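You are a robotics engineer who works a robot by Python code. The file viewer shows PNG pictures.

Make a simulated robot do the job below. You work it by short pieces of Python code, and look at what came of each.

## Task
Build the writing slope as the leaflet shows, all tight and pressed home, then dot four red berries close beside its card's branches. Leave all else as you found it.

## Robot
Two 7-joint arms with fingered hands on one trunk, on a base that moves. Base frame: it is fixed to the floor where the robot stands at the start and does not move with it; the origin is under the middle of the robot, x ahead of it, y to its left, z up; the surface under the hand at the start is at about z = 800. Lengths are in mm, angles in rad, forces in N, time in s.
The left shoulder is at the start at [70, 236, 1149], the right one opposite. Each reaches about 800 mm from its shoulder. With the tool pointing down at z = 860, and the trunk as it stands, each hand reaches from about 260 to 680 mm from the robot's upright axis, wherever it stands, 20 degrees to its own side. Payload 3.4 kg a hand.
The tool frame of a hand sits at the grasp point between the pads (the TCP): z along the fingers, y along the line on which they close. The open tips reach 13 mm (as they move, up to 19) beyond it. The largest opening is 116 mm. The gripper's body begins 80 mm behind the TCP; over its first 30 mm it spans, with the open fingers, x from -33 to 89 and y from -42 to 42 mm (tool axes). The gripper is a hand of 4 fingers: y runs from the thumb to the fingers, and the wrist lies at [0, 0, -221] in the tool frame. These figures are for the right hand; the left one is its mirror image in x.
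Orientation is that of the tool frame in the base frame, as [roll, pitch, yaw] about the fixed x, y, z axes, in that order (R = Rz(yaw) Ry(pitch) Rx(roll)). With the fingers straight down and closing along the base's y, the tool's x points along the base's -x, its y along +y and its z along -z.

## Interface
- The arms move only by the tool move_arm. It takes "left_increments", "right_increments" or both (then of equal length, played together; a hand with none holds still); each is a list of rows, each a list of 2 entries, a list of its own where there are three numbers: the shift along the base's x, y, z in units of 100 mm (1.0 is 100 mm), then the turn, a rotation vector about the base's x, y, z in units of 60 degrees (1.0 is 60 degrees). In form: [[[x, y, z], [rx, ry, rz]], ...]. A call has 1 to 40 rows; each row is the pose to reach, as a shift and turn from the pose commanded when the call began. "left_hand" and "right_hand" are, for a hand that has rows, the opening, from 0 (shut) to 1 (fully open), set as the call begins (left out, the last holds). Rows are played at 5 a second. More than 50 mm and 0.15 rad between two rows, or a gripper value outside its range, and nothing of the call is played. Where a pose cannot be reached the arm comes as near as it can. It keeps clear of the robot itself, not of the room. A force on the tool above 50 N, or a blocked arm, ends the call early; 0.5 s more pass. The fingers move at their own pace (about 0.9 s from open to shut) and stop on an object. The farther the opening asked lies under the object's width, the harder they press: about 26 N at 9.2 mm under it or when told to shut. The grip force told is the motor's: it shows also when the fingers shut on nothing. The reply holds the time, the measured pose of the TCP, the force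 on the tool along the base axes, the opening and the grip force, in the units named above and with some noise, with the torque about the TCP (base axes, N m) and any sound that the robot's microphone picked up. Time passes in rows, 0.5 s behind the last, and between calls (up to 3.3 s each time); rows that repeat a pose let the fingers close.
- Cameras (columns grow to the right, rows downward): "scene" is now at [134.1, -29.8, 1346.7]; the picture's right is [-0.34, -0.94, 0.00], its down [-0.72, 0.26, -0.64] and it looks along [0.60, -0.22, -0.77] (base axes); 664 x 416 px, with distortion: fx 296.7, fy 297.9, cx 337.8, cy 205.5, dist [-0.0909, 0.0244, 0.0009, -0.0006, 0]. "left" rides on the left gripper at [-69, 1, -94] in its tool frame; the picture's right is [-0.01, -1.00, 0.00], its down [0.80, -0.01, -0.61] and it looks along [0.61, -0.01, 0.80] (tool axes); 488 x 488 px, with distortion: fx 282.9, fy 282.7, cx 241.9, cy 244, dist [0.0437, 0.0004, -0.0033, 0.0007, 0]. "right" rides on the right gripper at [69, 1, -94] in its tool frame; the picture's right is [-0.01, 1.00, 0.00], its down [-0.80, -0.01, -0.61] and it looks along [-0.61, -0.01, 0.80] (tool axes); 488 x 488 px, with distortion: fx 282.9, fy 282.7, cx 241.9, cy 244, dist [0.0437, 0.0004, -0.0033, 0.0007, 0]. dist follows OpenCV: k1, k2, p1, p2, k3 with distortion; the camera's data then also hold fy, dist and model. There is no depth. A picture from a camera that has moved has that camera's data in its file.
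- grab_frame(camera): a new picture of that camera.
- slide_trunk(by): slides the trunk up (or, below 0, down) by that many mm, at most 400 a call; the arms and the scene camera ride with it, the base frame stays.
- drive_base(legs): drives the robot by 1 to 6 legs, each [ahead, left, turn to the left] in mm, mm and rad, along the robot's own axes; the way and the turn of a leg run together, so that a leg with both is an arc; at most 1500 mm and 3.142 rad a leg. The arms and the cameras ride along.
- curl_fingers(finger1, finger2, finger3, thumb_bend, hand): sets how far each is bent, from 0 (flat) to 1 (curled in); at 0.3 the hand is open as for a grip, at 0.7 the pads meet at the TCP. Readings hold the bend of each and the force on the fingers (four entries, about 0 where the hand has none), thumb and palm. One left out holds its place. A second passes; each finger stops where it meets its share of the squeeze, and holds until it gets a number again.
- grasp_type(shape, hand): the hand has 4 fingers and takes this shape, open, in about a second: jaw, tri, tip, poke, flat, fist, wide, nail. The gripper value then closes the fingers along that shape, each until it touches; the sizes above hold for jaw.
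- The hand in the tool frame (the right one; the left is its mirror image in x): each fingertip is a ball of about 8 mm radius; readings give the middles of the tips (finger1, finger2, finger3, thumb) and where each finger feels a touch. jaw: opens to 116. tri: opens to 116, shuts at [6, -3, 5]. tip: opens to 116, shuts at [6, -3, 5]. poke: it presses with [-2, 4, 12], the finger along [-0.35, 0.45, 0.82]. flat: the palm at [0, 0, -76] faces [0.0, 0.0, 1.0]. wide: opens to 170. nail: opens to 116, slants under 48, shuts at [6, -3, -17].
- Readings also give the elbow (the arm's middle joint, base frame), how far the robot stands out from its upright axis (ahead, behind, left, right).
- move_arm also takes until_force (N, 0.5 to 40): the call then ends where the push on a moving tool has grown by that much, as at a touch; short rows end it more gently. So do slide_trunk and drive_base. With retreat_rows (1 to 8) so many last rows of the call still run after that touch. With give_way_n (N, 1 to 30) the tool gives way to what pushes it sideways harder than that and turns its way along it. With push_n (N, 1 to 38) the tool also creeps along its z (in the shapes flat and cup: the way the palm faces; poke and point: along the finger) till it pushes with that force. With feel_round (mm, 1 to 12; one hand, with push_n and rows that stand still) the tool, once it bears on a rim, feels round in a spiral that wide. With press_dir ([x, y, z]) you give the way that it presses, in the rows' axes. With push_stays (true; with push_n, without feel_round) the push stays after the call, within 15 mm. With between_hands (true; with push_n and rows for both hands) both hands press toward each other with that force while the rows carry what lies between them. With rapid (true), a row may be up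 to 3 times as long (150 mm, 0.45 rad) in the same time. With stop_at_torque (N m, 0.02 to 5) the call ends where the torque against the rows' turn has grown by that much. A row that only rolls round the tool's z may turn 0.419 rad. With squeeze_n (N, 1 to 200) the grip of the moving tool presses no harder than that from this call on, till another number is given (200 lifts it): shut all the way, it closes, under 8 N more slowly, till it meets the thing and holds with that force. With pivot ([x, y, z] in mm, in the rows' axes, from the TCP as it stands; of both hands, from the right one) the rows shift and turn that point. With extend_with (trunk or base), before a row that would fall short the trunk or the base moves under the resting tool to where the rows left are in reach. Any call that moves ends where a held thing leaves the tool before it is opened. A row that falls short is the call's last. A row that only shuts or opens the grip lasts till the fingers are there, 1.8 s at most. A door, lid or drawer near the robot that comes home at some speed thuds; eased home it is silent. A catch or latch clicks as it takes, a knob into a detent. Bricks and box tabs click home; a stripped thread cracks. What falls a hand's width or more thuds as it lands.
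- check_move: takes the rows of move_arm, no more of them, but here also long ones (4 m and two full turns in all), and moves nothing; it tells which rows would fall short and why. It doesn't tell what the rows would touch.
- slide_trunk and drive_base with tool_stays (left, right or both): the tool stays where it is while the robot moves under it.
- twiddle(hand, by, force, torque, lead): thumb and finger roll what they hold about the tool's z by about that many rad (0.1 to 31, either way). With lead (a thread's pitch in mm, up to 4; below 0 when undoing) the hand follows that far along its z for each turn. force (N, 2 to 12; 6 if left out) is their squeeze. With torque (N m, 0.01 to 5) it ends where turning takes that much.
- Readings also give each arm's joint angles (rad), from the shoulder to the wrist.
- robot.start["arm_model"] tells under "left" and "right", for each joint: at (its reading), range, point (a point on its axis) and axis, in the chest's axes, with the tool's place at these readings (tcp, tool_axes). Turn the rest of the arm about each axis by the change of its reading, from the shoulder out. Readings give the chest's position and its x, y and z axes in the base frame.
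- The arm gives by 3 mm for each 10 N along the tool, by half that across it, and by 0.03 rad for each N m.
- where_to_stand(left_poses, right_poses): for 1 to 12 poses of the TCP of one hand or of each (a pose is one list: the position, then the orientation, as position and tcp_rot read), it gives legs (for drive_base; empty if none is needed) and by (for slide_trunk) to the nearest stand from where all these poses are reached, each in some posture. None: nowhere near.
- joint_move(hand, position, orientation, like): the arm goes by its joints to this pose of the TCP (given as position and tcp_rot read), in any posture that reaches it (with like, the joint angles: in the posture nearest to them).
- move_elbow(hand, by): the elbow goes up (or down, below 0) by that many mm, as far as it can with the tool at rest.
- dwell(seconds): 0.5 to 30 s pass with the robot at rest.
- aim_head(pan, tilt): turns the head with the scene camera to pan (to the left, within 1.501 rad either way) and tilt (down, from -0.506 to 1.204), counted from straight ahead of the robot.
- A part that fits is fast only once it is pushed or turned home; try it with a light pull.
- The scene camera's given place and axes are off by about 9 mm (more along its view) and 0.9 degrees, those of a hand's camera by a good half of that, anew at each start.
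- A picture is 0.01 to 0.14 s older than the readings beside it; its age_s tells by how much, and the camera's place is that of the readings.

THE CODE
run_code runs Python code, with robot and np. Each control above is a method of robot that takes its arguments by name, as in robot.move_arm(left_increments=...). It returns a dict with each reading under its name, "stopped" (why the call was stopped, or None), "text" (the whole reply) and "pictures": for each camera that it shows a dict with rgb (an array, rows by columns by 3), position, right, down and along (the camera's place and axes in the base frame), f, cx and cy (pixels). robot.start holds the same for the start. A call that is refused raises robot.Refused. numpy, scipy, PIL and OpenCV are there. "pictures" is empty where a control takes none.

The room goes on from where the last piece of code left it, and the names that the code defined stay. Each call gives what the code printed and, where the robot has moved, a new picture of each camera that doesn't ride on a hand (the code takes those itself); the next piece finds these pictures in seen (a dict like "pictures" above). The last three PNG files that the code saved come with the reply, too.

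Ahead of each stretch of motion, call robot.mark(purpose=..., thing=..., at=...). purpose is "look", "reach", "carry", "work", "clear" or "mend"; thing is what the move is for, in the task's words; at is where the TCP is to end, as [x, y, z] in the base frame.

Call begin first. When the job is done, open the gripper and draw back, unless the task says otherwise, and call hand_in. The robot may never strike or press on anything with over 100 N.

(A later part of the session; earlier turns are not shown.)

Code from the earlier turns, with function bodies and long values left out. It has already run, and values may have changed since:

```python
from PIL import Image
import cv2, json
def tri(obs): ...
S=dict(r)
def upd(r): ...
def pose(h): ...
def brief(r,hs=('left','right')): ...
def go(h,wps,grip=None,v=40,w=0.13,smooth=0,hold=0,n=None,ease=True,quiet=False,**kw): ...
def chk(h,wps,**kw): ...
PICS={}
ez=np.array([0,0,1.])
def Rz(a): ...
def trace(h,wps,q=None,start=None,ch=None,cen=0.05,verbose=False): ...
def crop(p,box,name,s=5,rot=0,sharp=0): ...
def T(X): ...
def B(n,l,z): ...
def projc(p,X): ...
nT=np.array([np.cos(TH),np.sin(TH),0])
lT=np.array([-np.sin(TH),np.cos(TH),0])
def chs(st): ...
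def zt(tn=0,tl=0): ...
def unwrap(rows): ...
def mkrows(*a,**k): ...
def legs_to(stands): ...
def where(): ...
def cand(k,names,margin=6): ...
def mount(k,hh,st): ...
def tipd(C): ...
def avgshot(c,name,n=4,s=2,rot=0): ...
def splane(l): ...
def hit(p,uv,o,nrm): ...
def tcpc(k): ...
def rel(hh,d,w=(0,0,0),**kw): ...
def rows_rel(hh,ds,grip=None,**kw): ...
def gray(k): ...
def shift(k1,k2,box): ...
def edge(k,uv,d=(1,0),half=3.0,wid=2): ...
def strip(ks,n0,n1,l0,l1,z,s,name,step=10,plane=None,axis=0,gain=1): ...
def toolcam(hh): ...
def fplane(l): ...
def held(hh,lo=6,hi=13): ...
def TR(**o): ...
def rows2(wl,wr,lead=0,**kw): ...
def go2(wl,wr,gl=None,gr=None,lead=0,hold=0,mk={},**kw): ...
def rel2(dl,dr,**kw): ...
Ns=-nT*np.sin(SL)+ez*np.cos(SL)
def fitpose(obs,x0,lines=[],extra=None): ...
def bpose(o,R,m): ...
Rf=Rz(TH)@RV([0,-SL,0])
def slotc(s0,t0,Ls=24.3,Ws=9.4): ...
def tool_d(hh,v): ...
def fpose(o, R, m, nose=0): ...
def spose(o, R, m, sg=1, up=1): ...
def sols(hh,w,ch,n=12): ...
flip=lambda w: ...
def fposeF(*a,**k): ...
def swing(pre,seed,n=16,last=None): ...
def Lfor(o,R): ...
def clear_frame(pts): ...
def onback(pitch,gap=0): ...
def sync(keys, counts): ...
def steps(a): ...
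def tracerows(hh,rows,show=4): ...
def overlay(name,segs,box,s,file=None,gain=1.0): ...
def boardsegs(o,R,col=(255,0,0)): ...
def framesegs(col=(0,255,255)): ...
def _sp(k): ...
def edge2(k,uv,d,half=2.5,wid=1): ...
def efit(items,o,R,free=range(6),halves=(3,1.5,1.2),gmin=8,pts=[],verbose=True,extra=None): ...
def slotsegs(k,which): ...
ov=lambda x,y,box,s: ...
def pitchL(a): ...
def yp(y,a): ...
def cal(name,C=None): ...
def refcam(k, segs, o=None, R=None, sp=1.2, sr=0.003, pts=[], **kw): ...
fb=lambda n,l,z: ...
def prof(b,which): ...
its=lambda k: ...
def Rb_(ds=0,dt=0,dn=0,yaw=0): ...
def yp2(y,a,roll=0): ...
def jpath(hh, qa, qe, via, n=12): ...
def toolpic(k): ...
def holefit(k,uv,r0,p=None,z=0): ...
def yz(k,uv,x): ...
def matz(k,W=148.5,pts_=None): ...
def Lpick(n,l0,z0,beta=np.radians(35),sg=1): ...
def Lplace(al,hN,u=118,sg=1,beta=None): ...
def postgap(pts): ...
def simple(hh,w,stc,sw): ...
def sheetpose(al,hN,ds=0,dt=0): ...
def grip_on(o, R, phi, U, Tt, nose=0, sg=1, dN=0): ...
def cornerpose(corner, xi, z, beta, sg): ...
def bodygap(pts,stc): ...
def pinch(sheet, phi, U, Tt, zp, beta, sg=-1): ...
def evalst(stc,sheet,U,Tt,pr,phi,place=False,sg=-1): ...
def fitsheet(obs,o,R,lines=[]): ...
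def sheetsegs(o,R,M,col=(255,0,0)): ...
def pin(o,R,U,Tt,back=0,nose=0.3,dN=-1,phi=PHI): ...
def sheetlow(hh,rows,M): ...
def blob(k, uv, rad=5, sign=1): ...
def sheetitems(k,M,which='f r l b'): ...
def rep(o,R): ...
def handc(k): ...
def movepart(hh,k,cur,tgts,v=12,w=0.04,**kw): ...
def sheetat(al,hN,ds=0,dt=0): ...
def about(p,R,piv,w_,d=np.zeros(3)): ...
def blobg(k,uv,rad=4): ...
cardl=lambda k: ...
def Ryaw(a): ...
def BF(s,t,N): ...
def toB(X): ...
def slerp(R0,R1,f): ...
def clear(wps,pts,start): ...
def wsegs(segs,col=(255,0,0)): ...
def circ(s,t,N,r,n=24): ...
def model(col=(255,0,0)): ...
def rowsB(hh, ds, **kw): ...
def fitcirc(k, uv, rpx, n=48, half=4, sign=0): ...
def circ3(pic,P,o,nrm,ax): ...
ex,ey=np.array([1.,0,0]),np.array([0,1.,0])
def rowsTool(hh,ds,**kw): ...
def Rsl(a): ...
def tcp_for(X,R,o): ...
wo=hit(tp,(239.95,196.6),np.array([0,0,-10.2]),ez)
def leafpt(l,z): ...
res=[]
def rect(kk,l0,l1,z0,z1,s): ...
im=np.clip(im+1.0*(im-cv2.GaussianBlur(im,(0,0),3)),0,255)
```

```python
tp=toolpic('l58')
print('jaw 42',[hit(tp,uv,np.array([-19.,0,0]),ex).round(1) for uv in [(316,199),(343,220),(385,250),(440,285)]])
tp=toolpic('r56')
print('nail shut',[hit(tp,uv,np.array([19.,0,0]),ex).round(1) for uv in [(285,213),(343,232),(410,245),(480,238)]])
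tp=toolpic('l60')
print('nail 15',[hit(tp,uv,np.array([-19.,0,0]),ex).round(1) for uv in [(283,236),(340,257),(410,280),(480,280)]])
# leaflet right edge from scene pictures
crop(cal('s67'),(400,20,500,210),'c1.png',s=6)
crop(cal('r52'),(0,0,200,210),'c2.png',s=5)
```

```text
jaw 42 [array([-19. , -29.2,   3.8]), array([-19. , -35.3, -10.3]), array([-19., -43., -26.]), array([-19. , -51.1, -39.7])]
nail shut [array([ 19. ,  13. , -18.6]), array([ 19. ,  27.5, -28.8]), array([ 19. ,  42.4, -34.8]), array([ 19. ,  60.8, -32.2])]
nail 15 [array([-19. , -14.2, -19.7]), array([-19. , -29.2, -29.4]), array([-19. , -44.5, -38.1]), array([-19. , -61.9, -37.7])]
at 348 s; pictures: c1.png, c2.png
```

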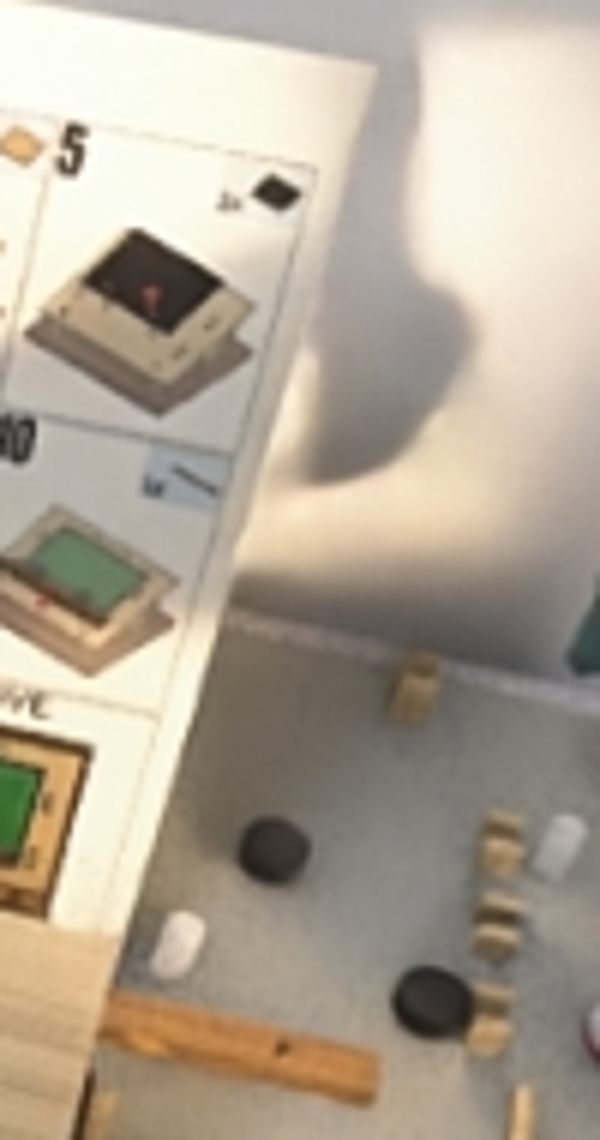

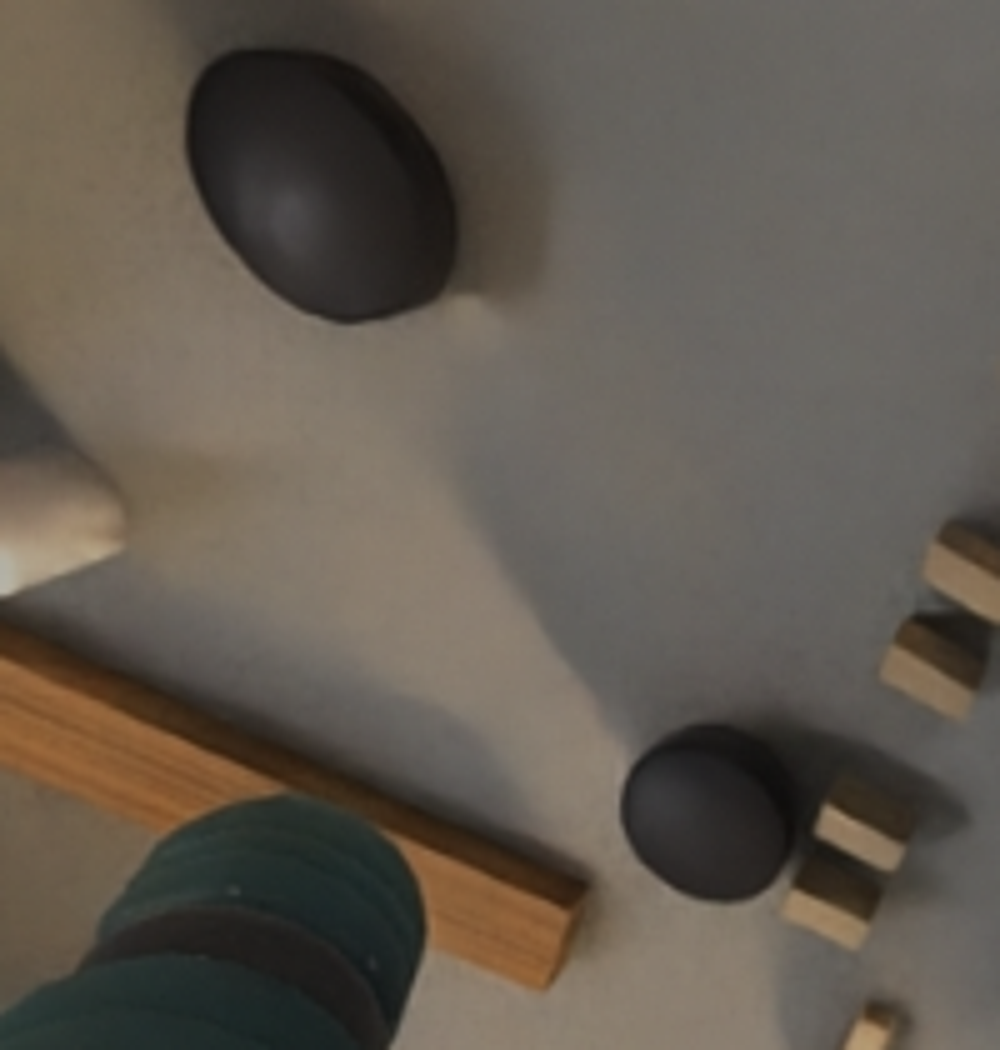

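```python
crop(cal('s66'),(240,35,330,225),'c1.png',s=6)
X,e=tri([(cal('s66'),(264.8,51.8)),(cal('s67'),(462.3,30.6))]); print('top right',T(X),e)
for z in (809,812): print('bottom right',T(hit(cal('s66'),(295.3,210.3),B(0,0,z),ez)))
# edge points in s67 on the leaflet plane
nl=np.array(nT-0.53*ez); nl/=np.linalg.norm(nl)
for uv in [(462.3,30.6),(440,112),(430,142),(419.5,174)]: print(T(hit(cal('s67'),uv,leafpt(0,809),nl)))
for uv in [(264.8,51.8),(283,140),(295.3,210.3)]: print(T(hit(cal('s66'),uv,leafpt(0,809),nl)))
pc=cal('r52')
for uv in [(64,36.5),(141.3,162.3)]:
    print([T(hit(pc,uv,B(0,0,z),ez)).round(1) for z in (814,817,820)])
```

```text
top right [ 775.89   134.32  1075.966] [0.7, 0.7]
bottom right [636.346 135.111 809.   ]
bottom right [634.458 134.988 812.   ]
[ 774.214  134.853 1077.328]
[706.217 132.415 949.032]
[676.766 134.419 893.465]
[642.137 136.129 828.126]
[ 773.783  133.861 1076.515]
[704.219 131.774 945.263]
[633.987 134.957 812.749]
[array([704.7,  86.9, 814. ]), array([705.6,  85.7, 817. ]), array([706.4,  84.5, 820. ])]
[array([649.4,  21. , 814. ]), array([651. ,  20.6, 817. ]), array([652.6,  20.3, 820. ])]
at 348 s; pictures: c1.png
```

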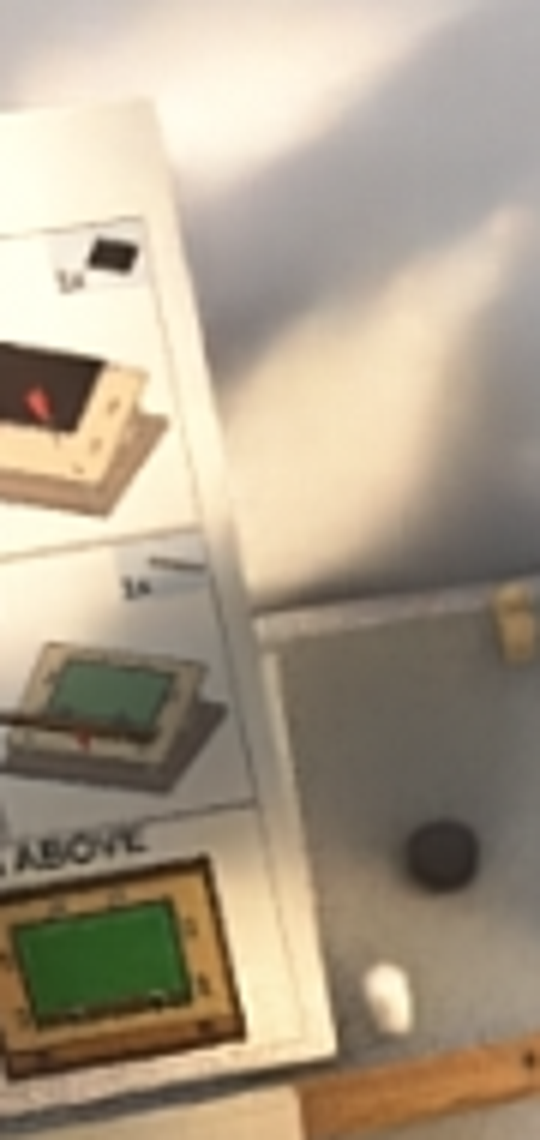

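```python
K2=B(650.5,20.6,817); Rk2=Ryaw(-110)
pk=K2-19*Rk2[:,0]; pk[2]=862
robot.mark(purpose="clear",thing="washer",at=[float(v) for v in pose('right')[0]+Ns*50])
r=rowsB('right',[(0,0,-0.5),(0,0,-0.5),(0,0,3),(0,0,14),(0,-3,32),(3,-12,52)],grip=0.25)
k=avgshot('right','r67',n=2)
robot.mark(purpose="reach",thing="knob",at=[float(pk[0]),float(pk[1]),822.0])
r=upd(robot.grasp_type(shape='tip',hand='right'))
p0,R0=pose('right')
def yawpath(R0,R1,a0,a1,f):
    # blend from R0 to R1 with the yaw running from a0 to a1 (deg), whichever way that is
    Rm=Rz(np.radians(a1-a0))@R0
    return Rz(np.radians((a1-a0)*(f-1)))@slerp(Rm,R1,f)
wps=[(B(470,170,965),yawpath(R0,Rk2,40,-110,0.35)),(B(590,50,930),yawpath(R0,Rk2,40,-110,0.75)),(pk,Rk2)]
print(chk('right',wps)['text'][:120])
trace('right',wps,verbose=True)
```

```text
right p [303.9, 386.1, 926.1] rot [2.973, -0.199, 0.94] F [-0.1, -0.8, 0.1] M [0.02, 0.01, -0.03] open 29.9 grip 0.0 
   ff [0.1, 0.0, 0.1, 0.0, 0.0, 0.0] q [1.524, -0.068, -1.56, 1.827, -1.84, 1.728, -0.164] elb [440.0, 135.7, 1133.8]
  > right joints allow a turn about the tool's z of: [3.316, -2.793]
   T [382.7 308.2 926.1] F(T) [-0.3 -0.8  0.1] M(T) [ 0.02  0.01 -0.03]
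22 rows: every row is in reach
right fingertips at the last pose, as now bent (base frame): [[566.0, 175.0, 856.0], [571.0, 213.0, 856.0], [700.0, 196.0, 856.0], [693.0, 159.0, 856.0]]
every row is in reach
right fingertips at the last pose, as now bent (base frame): [[566.0, 175.0, 856.0], [571.0, 213.0
[ 1.626 -0.032 -1.615  1.84  -1.741  1.651 -0.103] 0.0 [ 444.115  127.909 1161.315]
[ 1.704  0.032 -1.653  1.874 -1.657  1.605 -0.007] 0.0 [ 451.765  112.302 1181.747]
[ 1.766  0.096 -1.685  1.904 -1.588  1.57   0.077] 0.0 [ 457.949   95.576 1197.828]
[ 1.816  0.162 -1.713  1.928 -1.529  1.546  0.151] 0.0 [ 463.113   77.939 1210.345]
[ 1.856  0.229 -1.739  1.948 -1.479  1.531  0.218] 0.0 [ 467.434   59.582 1219.866]
[ 1.888  0.297 -1.762  1.963 -1.436  1.523  0.279] 0.0 [ 470.954   40.709 1226.809]
[ 1.914  0.365 -1.782  1.972 -1.4    1.523  0.335] 0.0 [ 473.651   21.546 1231.505]
[ 1.931  0.431 -1.801  1.974 -1.374  1.524  0.389] 0.0 [ 475.68     3.198 1233.385]
[ 1.928  0.485 -1.826  1.965 -1.377  1.515  0.449] 0.0 [ 477.86   -11.456 1230.253]
[ 1.919  0.538 -1.843  1.951 -1.384  1.51   0.507] 0.0 [ 479.627  -25.666 1225.6  ]
[ 1.905  0.59  -1.854  1.932 -1.393  1.509  0.564] 0.0 [ 480.865  -39.297 1219.875]
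[ 1.886  0.639 -1.858  1.908 -1.403  1.509  0.62 ] 0.0 [ 481.522  -52.187 1213.466]
[ 1.865  0.686 -1.857  1.879 -1.414  1.51   0.675] 0.0 [ 481.612  -64.176 1206.703]
[ 1.842  0.729 -1.852  1.845 -1.424  1.511  0.728] 0.0 [ 481.205  -75.122 1199.855]
[ 1.816  0.767 -1.842  1.807 -1.433  1.512  0.78 ] 0.0 [ 480.41   -84.916 1193.125]
[ 1.79   0.802 -1.83   1.763 -1.441  1.511  0.832] 0.0 [ 479.361  -93.48  1186.656]
[ 1.751  0.803 -1.819  1.713 -1.462  1.491  0.91 ] 0.0 [ 480.469  -93.306 1178.645]
[ 1.707  0.796 -1.807  1.66  -1.485  1.467  0.994] 0.0 [ 481.988  -90.69  1170.141]
[ 1.664  0.785 -1.794  1.604 -1.506  1.442  1.078] 0.0 [ 483.337  -87.516 1161.585]
[ 1.621  0.772 -1.778  1.544 -1.526  1.417  1.161] 0.0 [ 484.507  -83.72  1153.003]
[ 1.579  0.755 -1.762  1.482 -1.545  1.392  1.244] 0.0 [ 485.486  -79.227 1144.412]
[ 1.554  0.748 -1.744  1.452 -1.559  1.385  1.281] 0.0 [ 485.783  -77.173 1139.338]
at 351 s; pictures: scene, r67.png
```

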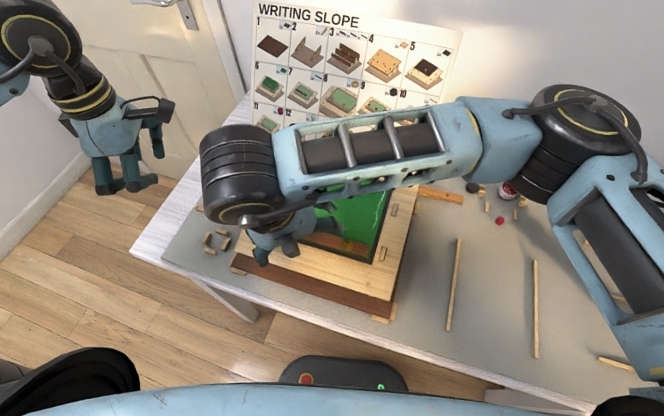

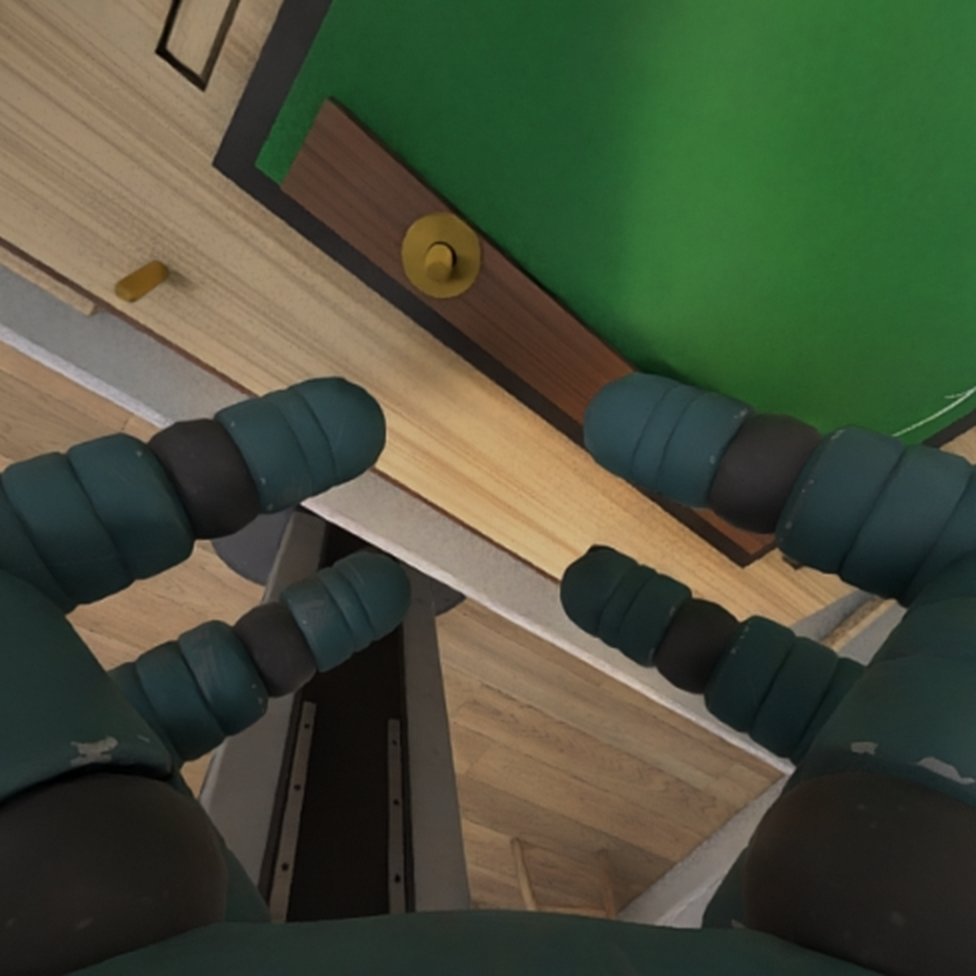

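```python
r=go('right',wps,grip=0.285,v=45,w=0.145,smooth=1,hold=1)
print(S['right_fingertips'],T(pose('right')[0]))
k=avgshot('right','r68',n=4)
```

```text
right p [634.5, 183.7, 861.7] rot [-3.14, -0.004, -1.695] F [0.3, 0.0, 0.2] M [0.03, -0.05, 0.02] open 32.1 grip 0.2 
   ff [0.0, 0.0, 0.0, 0.0, 0.0, 0.0] q [1.419, 0.759, -1.541, 1.461, -1.676, 1.485, 1.281] elb [485.1, -79.6, 1110.9]
  > right joints allow a turn about the tool's z of: [1.745, -4.189]
[[19.1, 23.5, 5.0], [-18.8, 24.6, 4.8], [-18.8, -24.6, 5.5], [18.7, -24.2, 5.3]] [659.529  36.849 861.7  ]
at 356 s; pictures: scene, r68.png
```

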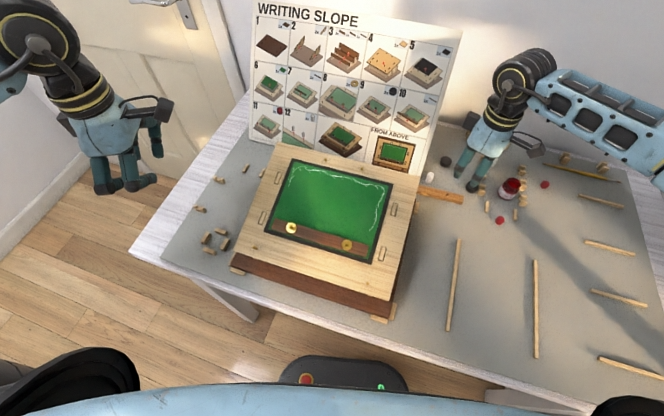

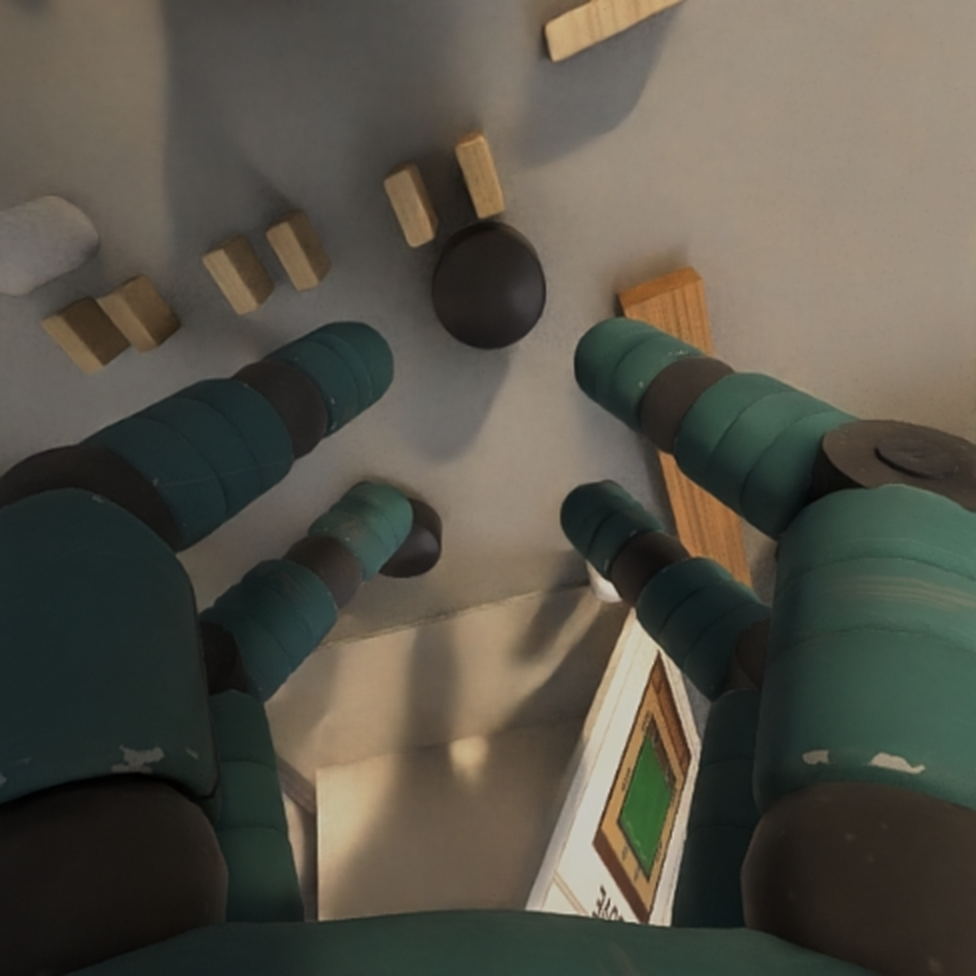

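```python
pc=cal('r68'); tp=toolpic('r68')
overlay('r68',[],(200,95,290,185),10,'c1.png',gain=2.2)
print('foot',[T(hit(pc,uv,B(0,0,811),ez)).round(0) for uv in [(165,322),(292,292)]],'prop',[T(hit(pc,uv,B(0,0,811),ez)).round(0) for uv in [(159,384),(290,357)]])
print('ledge corner',[T(hit(pc,uv,B(0,0,820),ez)).round(1) for uv in [(313,156),(351,141)]], T(hit(pc,(309,147),B(0,0,809),ez)))
for z in (816,819,822):
    P=fitcirc('r68',(244.3,145.5),28,half=3); P=P[P[:,1]>140]
    c,e=circ3(pc,P,B(0,0,z),ez,(nT,lT)); print(z,c,e)
P=fitcirc('r68',(244.3,139),28,half=3); P=P[P[:,1]<128]
print('base',circ3(pc,P,B(0,0,809),ez,(nT,lT)))
```

```text
foot [array([763., 133., 811.]), array([658., 135., 811.])] prop [array([819., 219., 811.]), array([682., 218., 811.])]
ledge corner [array([624.1,  36.2, 820. ]), array([606.4,  35.6, 820. ])] [623.85   35.733 809.   ]
816 [653.988  21.639  13.944] 0.04014689475240907
819 [653.654  20.684  13.642] 0.039341917148995265
822 [653.32   19.729  13.34 ] 0.03853389332741841
base (array([653.675,  20.655,  13.496]), np.float64(0.07606669245437736))
at 356 s; pictures: c1.png
```

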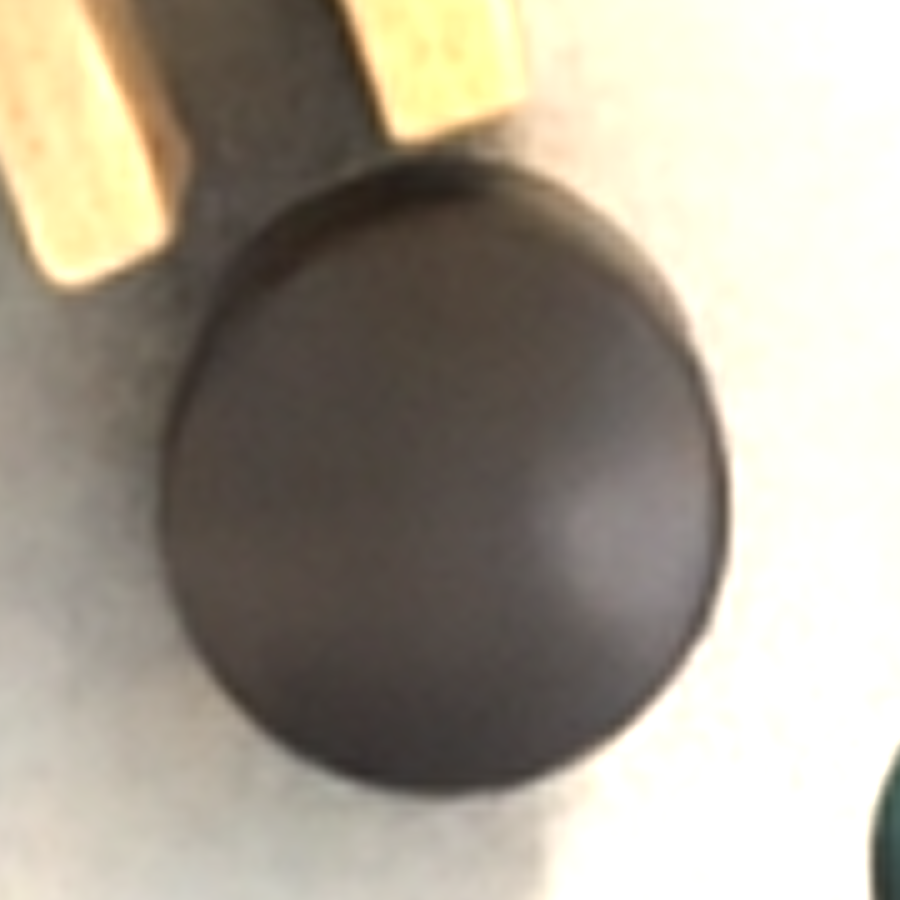

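```python
pt_,Rt=tcpc('r68')
K2=B(653.7,20.7,817)
Rk2=Rz(np.radians(5))@Rt
pg=K2-18.6*Rk2[:,0]; pg[2]=pt_[2]
dlt=T(pg)-T(pt_); print(dlt,T(pt_))
def relR(hh,seq,**kw):
    # seq: list of (shift in table axes, rotation vector in base axes (rad))
    rows=[[[float(v) for v in (d[0]*nT+d[1]*lT+d[2]*ez)/100],[float(v) for v in np.asarray(w,float)/(np.pi/3)]] for d,w in seq]
    a={hh+'_increments':rows}
    if 'grip' in kw:
        g=kw.pop('grip')
        if g is not None: a[hh+'_hand']=g
    r=upd(robot.move_arm(**a,**kw)); brief(r,(hh,)); print('   T',T(pose(hh)[0]).round(1),r['stopped']); return r
w5=np.array([0,0,np.radians(5)])
z0=pt_[2]
r=relR('right',[((dlt[0]*.7,dlt[1]*.7,-10),w5*.7),((dlt[0],dlt[1],-20),w5),((dlt[0],dlt[1],-26),w5),((dlt[0],dlt[1],-26),w5)])
k=avgshot('right','r69',n=3)
P=fitcirc('r69',(242.5,164),33,half=5); P=P[P[:,1]>158]
zz=pose('right')[0][2]-819
print(circ3(toolpic('r69'),P,np.array([0,0,zz]),ez,(ex,ey)))
```

```text
[-2.252  1.444  0.   ] [660.789  37.216 862.29 ]
right p [631.4, 186.8, 834.3] rot [-3.141, -0.003, -1.608] F [0.4, -0.7, 0.2] M [0.0, 0.02, 0.01] open 32.1 grip 0.0 
   ff [0.0, 0.1, 0.0, 0.0, 0.1, 0.0] q [1.375, 0.742, -1.56, 1.443, -1.702, 1.433, 1.203] elb [484.7, -77.7, 1102.4]
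  > right joints allow a turn about the tool's z of: [1.745, -4.189]
   T [657.2  40.6 834.3] None
(array([20.194, -1.075, 13.675]), np.float64(0.042198957032857365))
at 357 s; pictures: scene, r69.png
```

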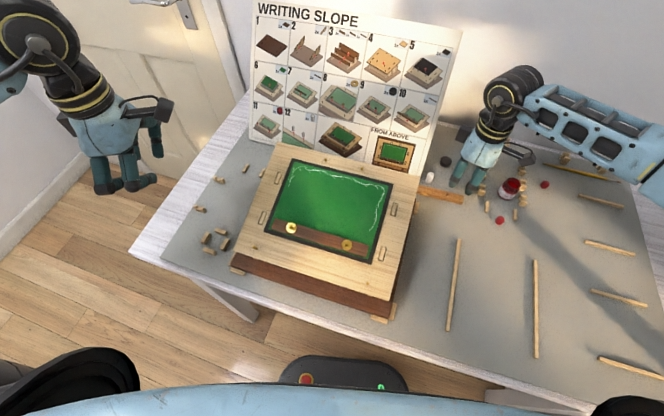

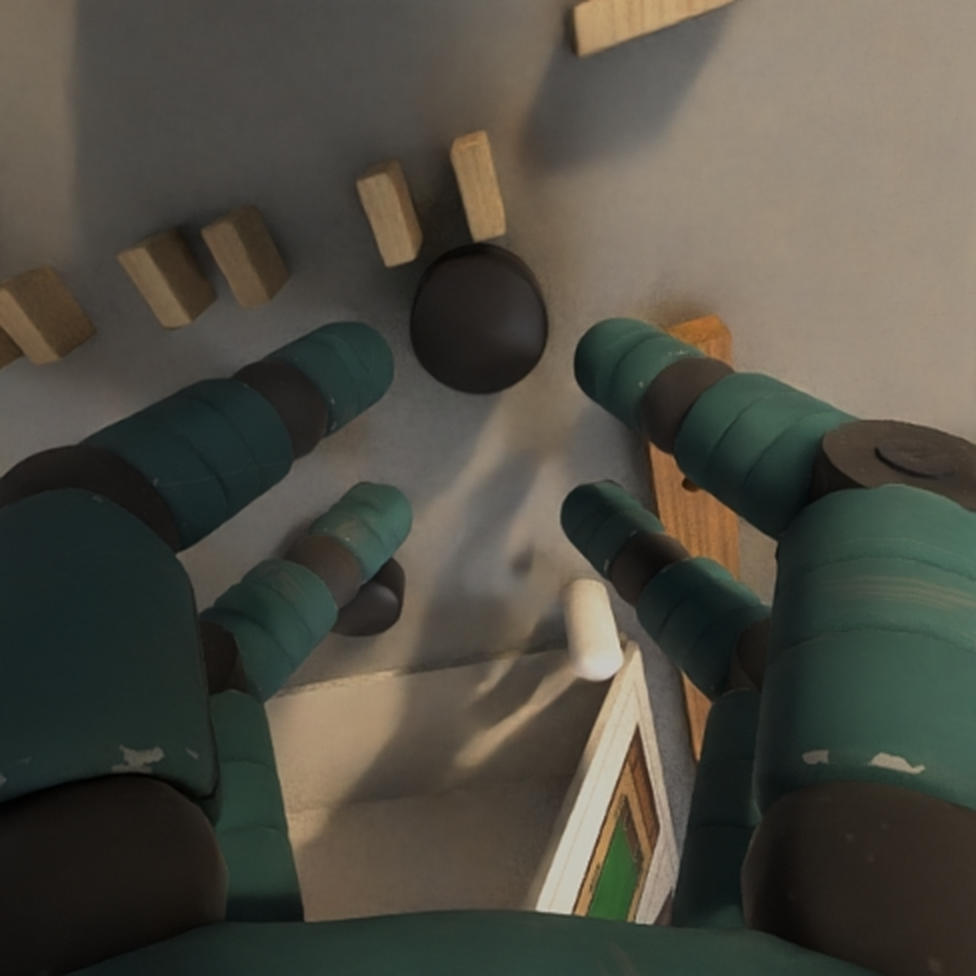

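```python
tp=toolpic('r69')
print([hit(tp,uv,np.array([0,0,5.]),ez).round(1) for uv in [(173,184),(310.5,182.5)]])
r=rowsTool('right',[(1.5,-1.1,3),(1.5,-1.1,7),(1.5,-1.1,10),(1.5,-1.1,11.5),(1.5,-1.1,12),(1.5,-1.1,12)],push_n=2)
print(S['right_mean force'],S.get('right_touch'))
```

```text
[array([ 17.4, -25.4,   5. ]), array([17.6, 25.4,  5. ])]
right p [631.3, 184.8, 823.2] rot [-3.14, 0.0, -1.611] F [1.0, 0.4, 4.0] M [0.03, 0.01, 0.01] open 32.9 grip 0.2 
   ff [1.2, 1.0, 1.9, 0.0, 0.0, 0.0] q [1.354, 0.74, -1.567, 1.431, -1.712, 1.407, 1.194] elb [480.1, -74.8, 1098.5]
  > right_touch: [[18.3, 26.4, 14.1], [-18.9, 26.4, 13.5], [-19.0, -26.4, 13.3], -]
  > right joints allow a turn about the tool's z of: [1.745, -4.189]
   T [656.7  38.6 823.2] F(T) [1.1 0.2 4. ] M(T) [0.03 0.   0.01]
[0.05, 0.16, 2.77] [[18.3, 26.4, 14.1], [-18.9, 26.4, 13.5], [-19.0, -26.4, 13.3], None]
at 358 s; pictures: scene
```

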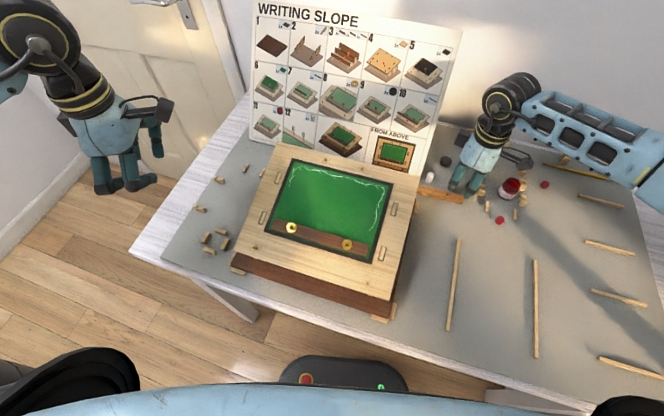

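```python
r=rows_rel('right',[(0,0,0)]*6,grip=0.0,push_n=1.5,squeeze_n=12)
print(S['right_fingertips'],S.get('right_touch'))
k=avgshot('right','r70',n=2)
```

```text
right p [631.6, 184.5, 822.8] rot [-3.14, -0.005, -1.61] F [0.4, -0.3, 0.8] M [-0.01, 0.0, 0.02] open 12.3 grip 12.1 
   ff [10.7, 0.0, 0.0, 0.0, 10.3, 0.1] q [1.354, 0.74, -1.567, 1.433, -1.712, 1.41, 1.196] elb [482.8, -79.2, 1096.6]
  > left_mean force: [-0.17, 0.1, 0.04]
  > right_mean force: [0.24, 0.45, 1.51]
  > right_touch: [[19.2, 12.5, 5.1], -, -, [18.2, -11.6, 3.3]]
  > right joints allow a turn about the tool's z of: [1.745, -4.189]
   T [656.9  38.3 822.8] F(T) [ 0.3 -0.4  0.8] M(T) [-0.01  0.    0.02]
[[19.3, 17.7, 5.5], [-18.7, 3.8, 3.4], [-18.4, -5.2, 3.6], [18.0, -16.8, 3.9]] [[19.2, 12.5, 5.1], None, None, [18.2, -11.6, 3.3]]
at 361 s; pictures: scene, r70.png
```

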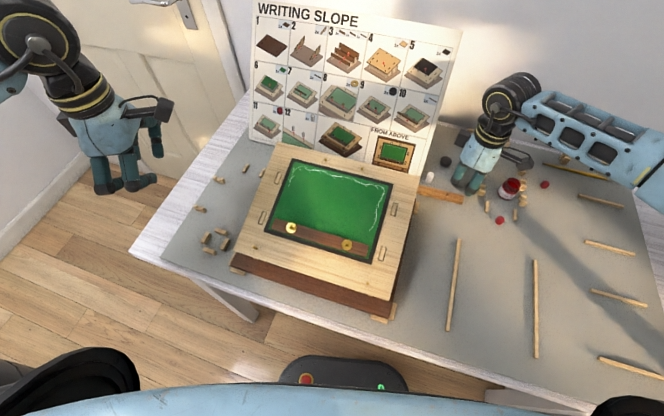

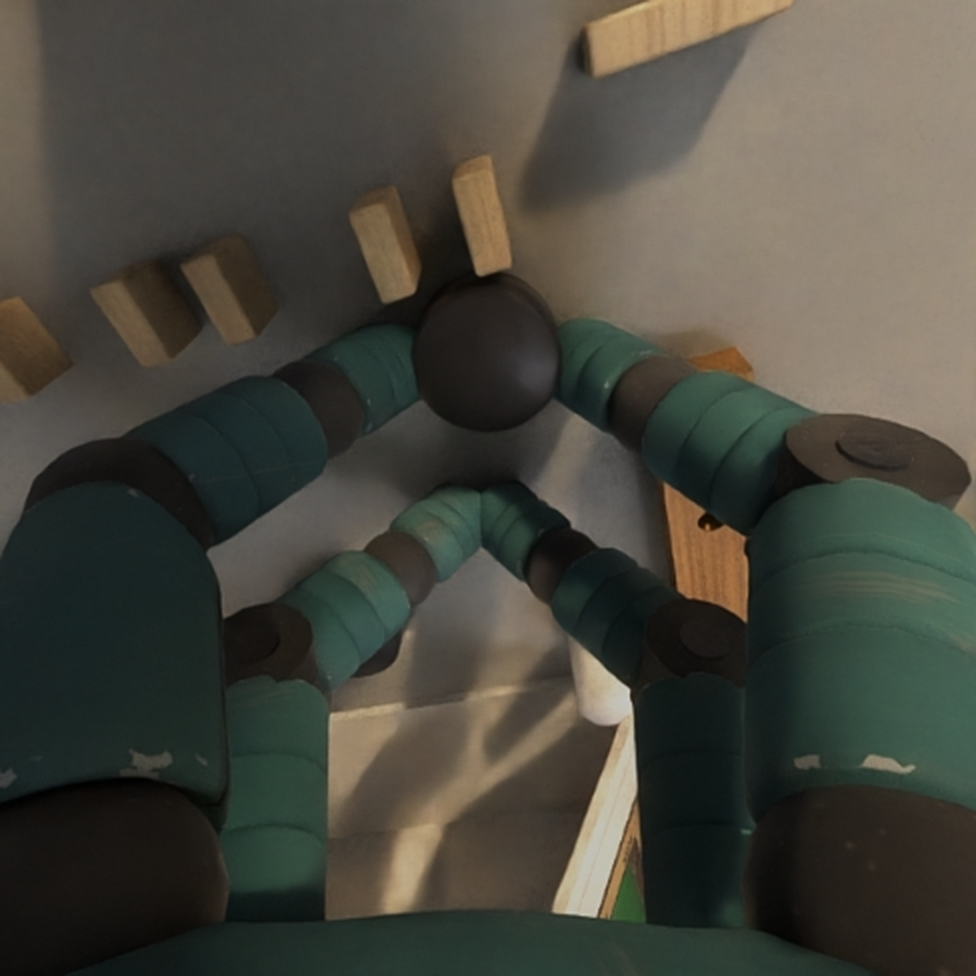

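```python
ko=np.array([19.3,0.5,13.3])   # centre of the knob's underside in the tool frame
robot.mark(purpose="carry",thing="knob",at=[float(v) for v in tcp_for(BF(-44,-50,19),Rsl(0),ko)])
r=rowsTool('right',[(-0.7,0,-4),(-1.5,0,-12),(-1.5,0,-22),(-1.5,0,-36)])
print(S['right_fingertips'],S.get('right_touch'))
k=avgshot('right','r71',n=3)
overlay('r71',[],(195,125,295,225),9,'c1.png',gain=2.2)
```

```text
right p [630.7, 186.1, 859.2] rot [-3.14, -0.005, -1.61] F [-0.6, -0.3, 0.2] M [-0.01, 0.0, -0.03] open 12.4 grip 11.6 
   ff [11.9, 0.0, 0.1, 0.0, 12.0, 0.0] q [1.41, 0.754, -1.536, 1.468, -1.682, 1.484, 1.208] elb [484.4, -79.8, 1111.8]
  > right_touch: [[18.8, 12.1, 4.0], -, -, [18.2, -11.9, 4.0]]
  > right joints allow a turn about the tool's z of: [1.745, -4.189]
   T [656.4  40.  859.2] F(T) [-0.7 -0.2  0.2] M(T) [-0.01  0.   -0.03]
[[18.7, 18.0, 4.1], [-18.7, 3.8, 3.4], [-18.4, -5.2, 3.6], [18.0, -16.8, 3.9]] [[18.8, 12.1, 4.0], None, None, [18.2, -11.9, 4.0]]
at 362 s; pictures: scene, r71.png, c1.png
```

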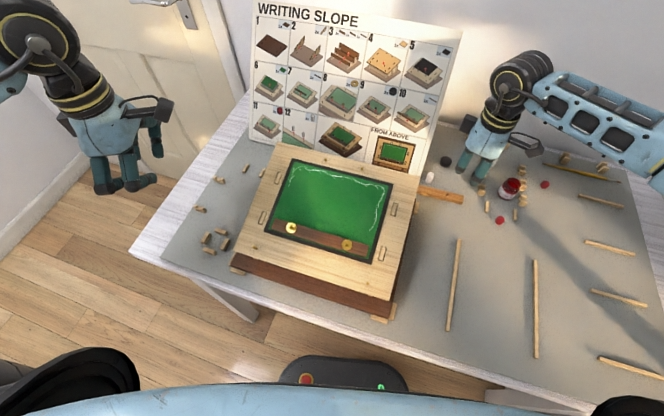

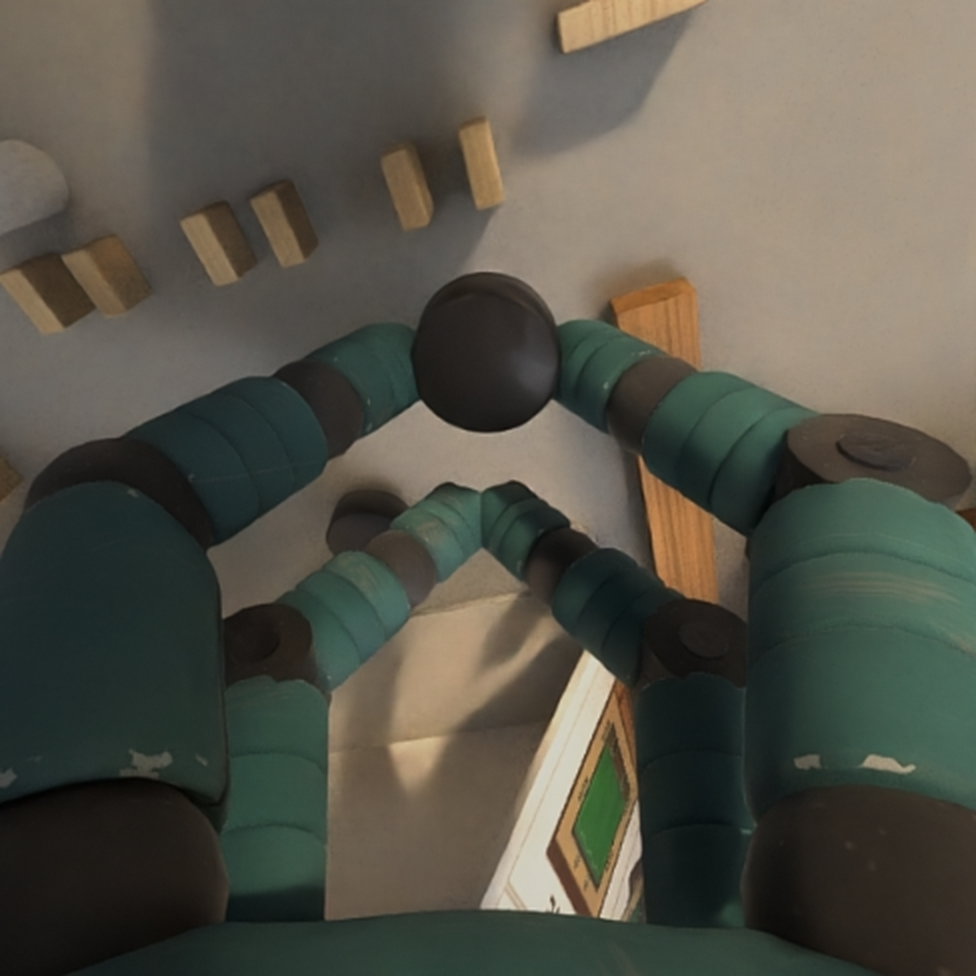

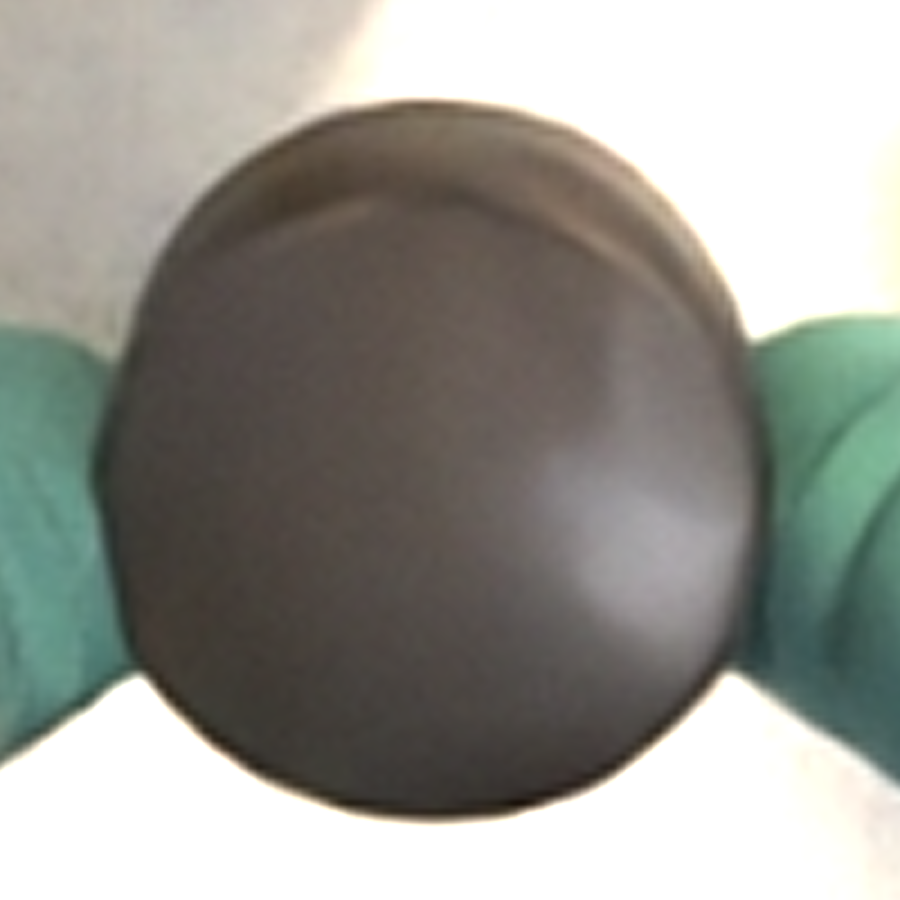

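```python
def knobfit(kk,uvb,uvt,rpx,zb,zt):
    tp=toolpic(kk)
    P=fitcirc(kk,uvb,rpx,n=72,half=3); P=P[P[:,1]<uvb[1]-0.45*rpx]
    cb,eb=circ3(tp,P,np.array([0,0,zb]),ez,(ex,ey))
    P=fitcirc(kk,uvt,rpx,n=72,half=3); P=P[P[:,1]>uvt[1]+0.35*rpx]
    ct,et=circ3(tp,P,np.array([0,0,zt]),ez,(ex,ey))
    return cb.round(2),round(eb,2),ct.round(2),round(et,2)
print(knobfit('r71',(242.5,171),(243,179.5),35.5,13.3,3.3))
Rks=Rsl(40)
pt=tcp_for(BF(-44,-50,38),Rks,ko)
p0,R0=pose('right')
wps=[(B(615,50,925),yawpath(R0,Rks,-105,40,0.25)),(B(480,150,955),yawpath(R0,Rks,-105,40,0.7)),(pt,Rks)]
print(chk('right',wps)['text'][:60])
r=go('right',wps,v=45,w=0.14,smooth=1,hold=1)
k=avgshot('right','r72',n=4)
```

```text
(array([18.52,  0.42, 13.59]), np.float64(0.02), array([17.99,  0.38, 13.57]), np.float64(0.04))
21 rows: every row is in reach
right fingertips at the last pose, as now bent (base frame): [[349.0, 306.0, 925.0], [316.0, 285.0, 915.0], [308.0, 291.0, 913.0], [321.0, 327.0, 919.0]]
every row is in reach
right fingertips at the last pose, as 
right p [323.4, 302.8, 924.0] rot [2.968, -0.194, 0.943] F [0.2, 0.0, 0.1] M [0.0, -0.02, 0.01] open 12.5 grip 11.9 
   ff [11.9, 0.0, 0.0, 0.0, 11.9, 0.1] q [1.593, 0.208, -1.614, 2.18, -1.784, 1.684, -0.077] elb [476.2, 67.8, 1153.0]
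  > right_touch: [[19.3, 12.0, 3.8], -, -, [18.1, -11.8, 4.2]]
  > right joints allow a turn about the tool's z of: [3.142, -2.967]
at 366 s; pictures: scene, r72.png
```

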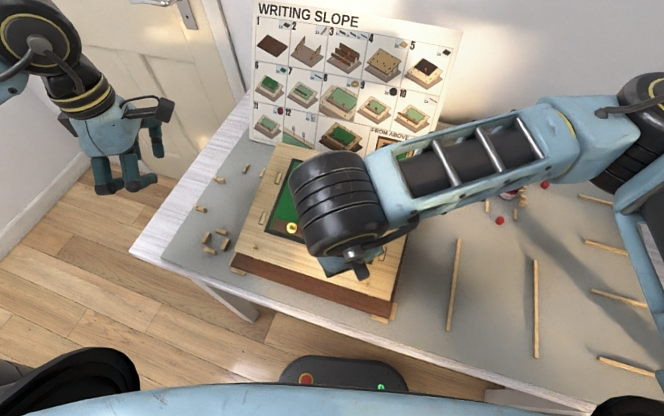

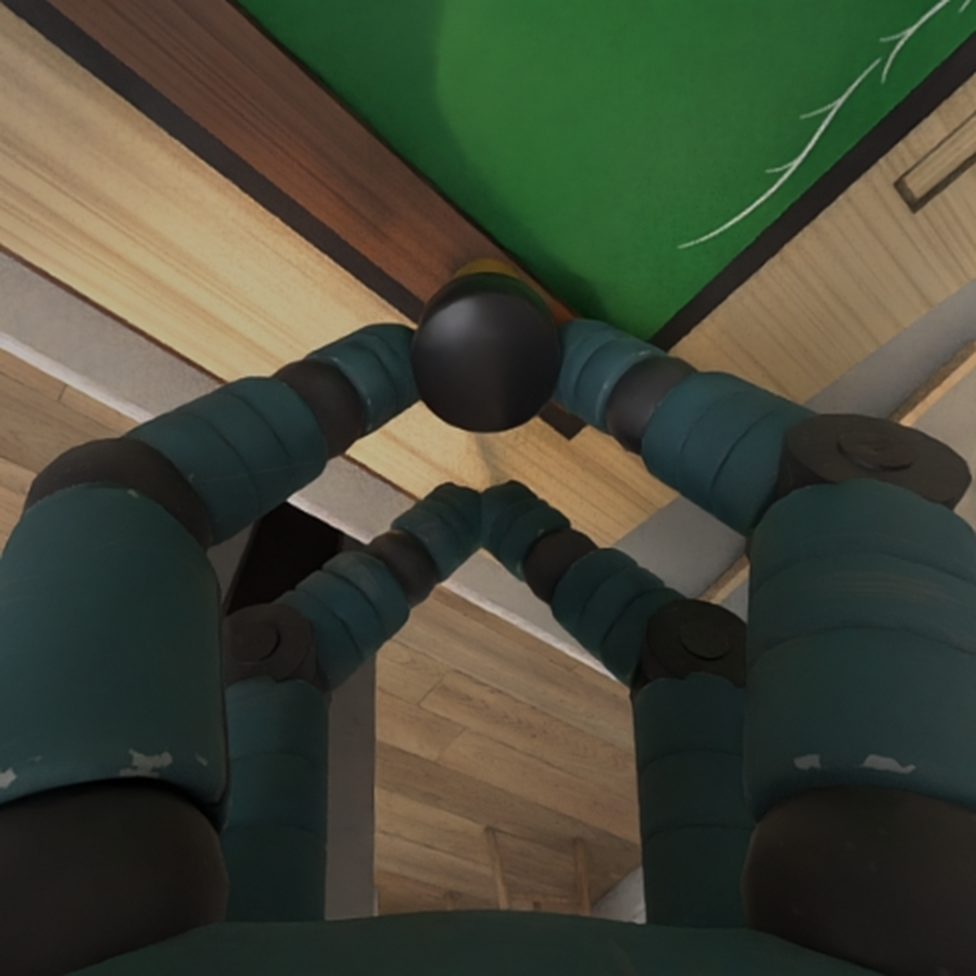

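```python
segsR=[((-62.5,-30,2),(-62.5,25,2)),((-110.5,-45,0),(-110.5,10,0)),((-110.5,-86,0),(-110.5,-74,0)),((-25,-97.7,2),(60,-97.7,2)),((-25,-90,3),(60,-90,3)),((-60,-140,0),(-48,-140,0))]
refcam('r72',segsR); refcam('r61',segsR)
# washer and stud in r61 (same frame)
P=fitcirc('r61',(242.3,167),21,half=3); print('washer r61',circ3(cal('r61'),P[P[:,1]<180],BF(0,0,10.4),Ns,(Rf[:,0],Rf[:,1])))
print('tip r61',toB(hit(cal('r61'),(240.7,178.7),BF(0,0,19.5),Ns)))
wc=circ3(cal('r61'),P[P[:,1]<180],BF(0,0,10.4),Ns,(Rf[:,0],Rf[:,1]))[0]
overlay('r72',[((0,255,255),circ(wc[0],wc[1],10.4,wc[2],n=48))],(200,115,290,190),10,'c1.png',gain=2)
overlay('r61',[((0,255,255),circ(wc[0],wc[1],10.4,wc[2],n=48)),((255,0,255),circ(-43.6,-48.9,19.5,2,n=48))],(200,130,290,205),10,'c2.png',gain=2)
print(knobfit('r72',(242.5,171),(243,179.5),35.5,13.3,3.3))
pt_,Rt=tcpc('r72'); print(toB(pt_+Rt@np.array([18.4,0.4,13.3])),(Rf.T@Rt[:,2]))
```

```text
n 40 rms 0.36 per seg [0.0, -0.1, 0.1, 0.5, -0.4, -0.9]
r72 cam moved [1.2 1.4 1.1] [ 0.001 -0.001  0.002]
n 33 rms 0.43 per seg [0.2, -0.0, -0.1, 0.7, -0.3, -0.2]
r61 cam moved [1.7 0.7 0.5] [0.002 0.    0.   ]
washer r61 (array([-42.855, -49.02 ,   9.318]), np.float64(0.17025124883943477))
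tip r61 [-43.712 -48.844  19.5  ]
(array([18.53,  0.41, 13.59]), np.float64(0.03), array([17.72,  0.26, 13.36]), np.float64(0.07))
[-44.359 -49.404  38.304] [-0.005 -0.009 -1.   ]
at 366 s; pictures: c1.png, c2.png
```

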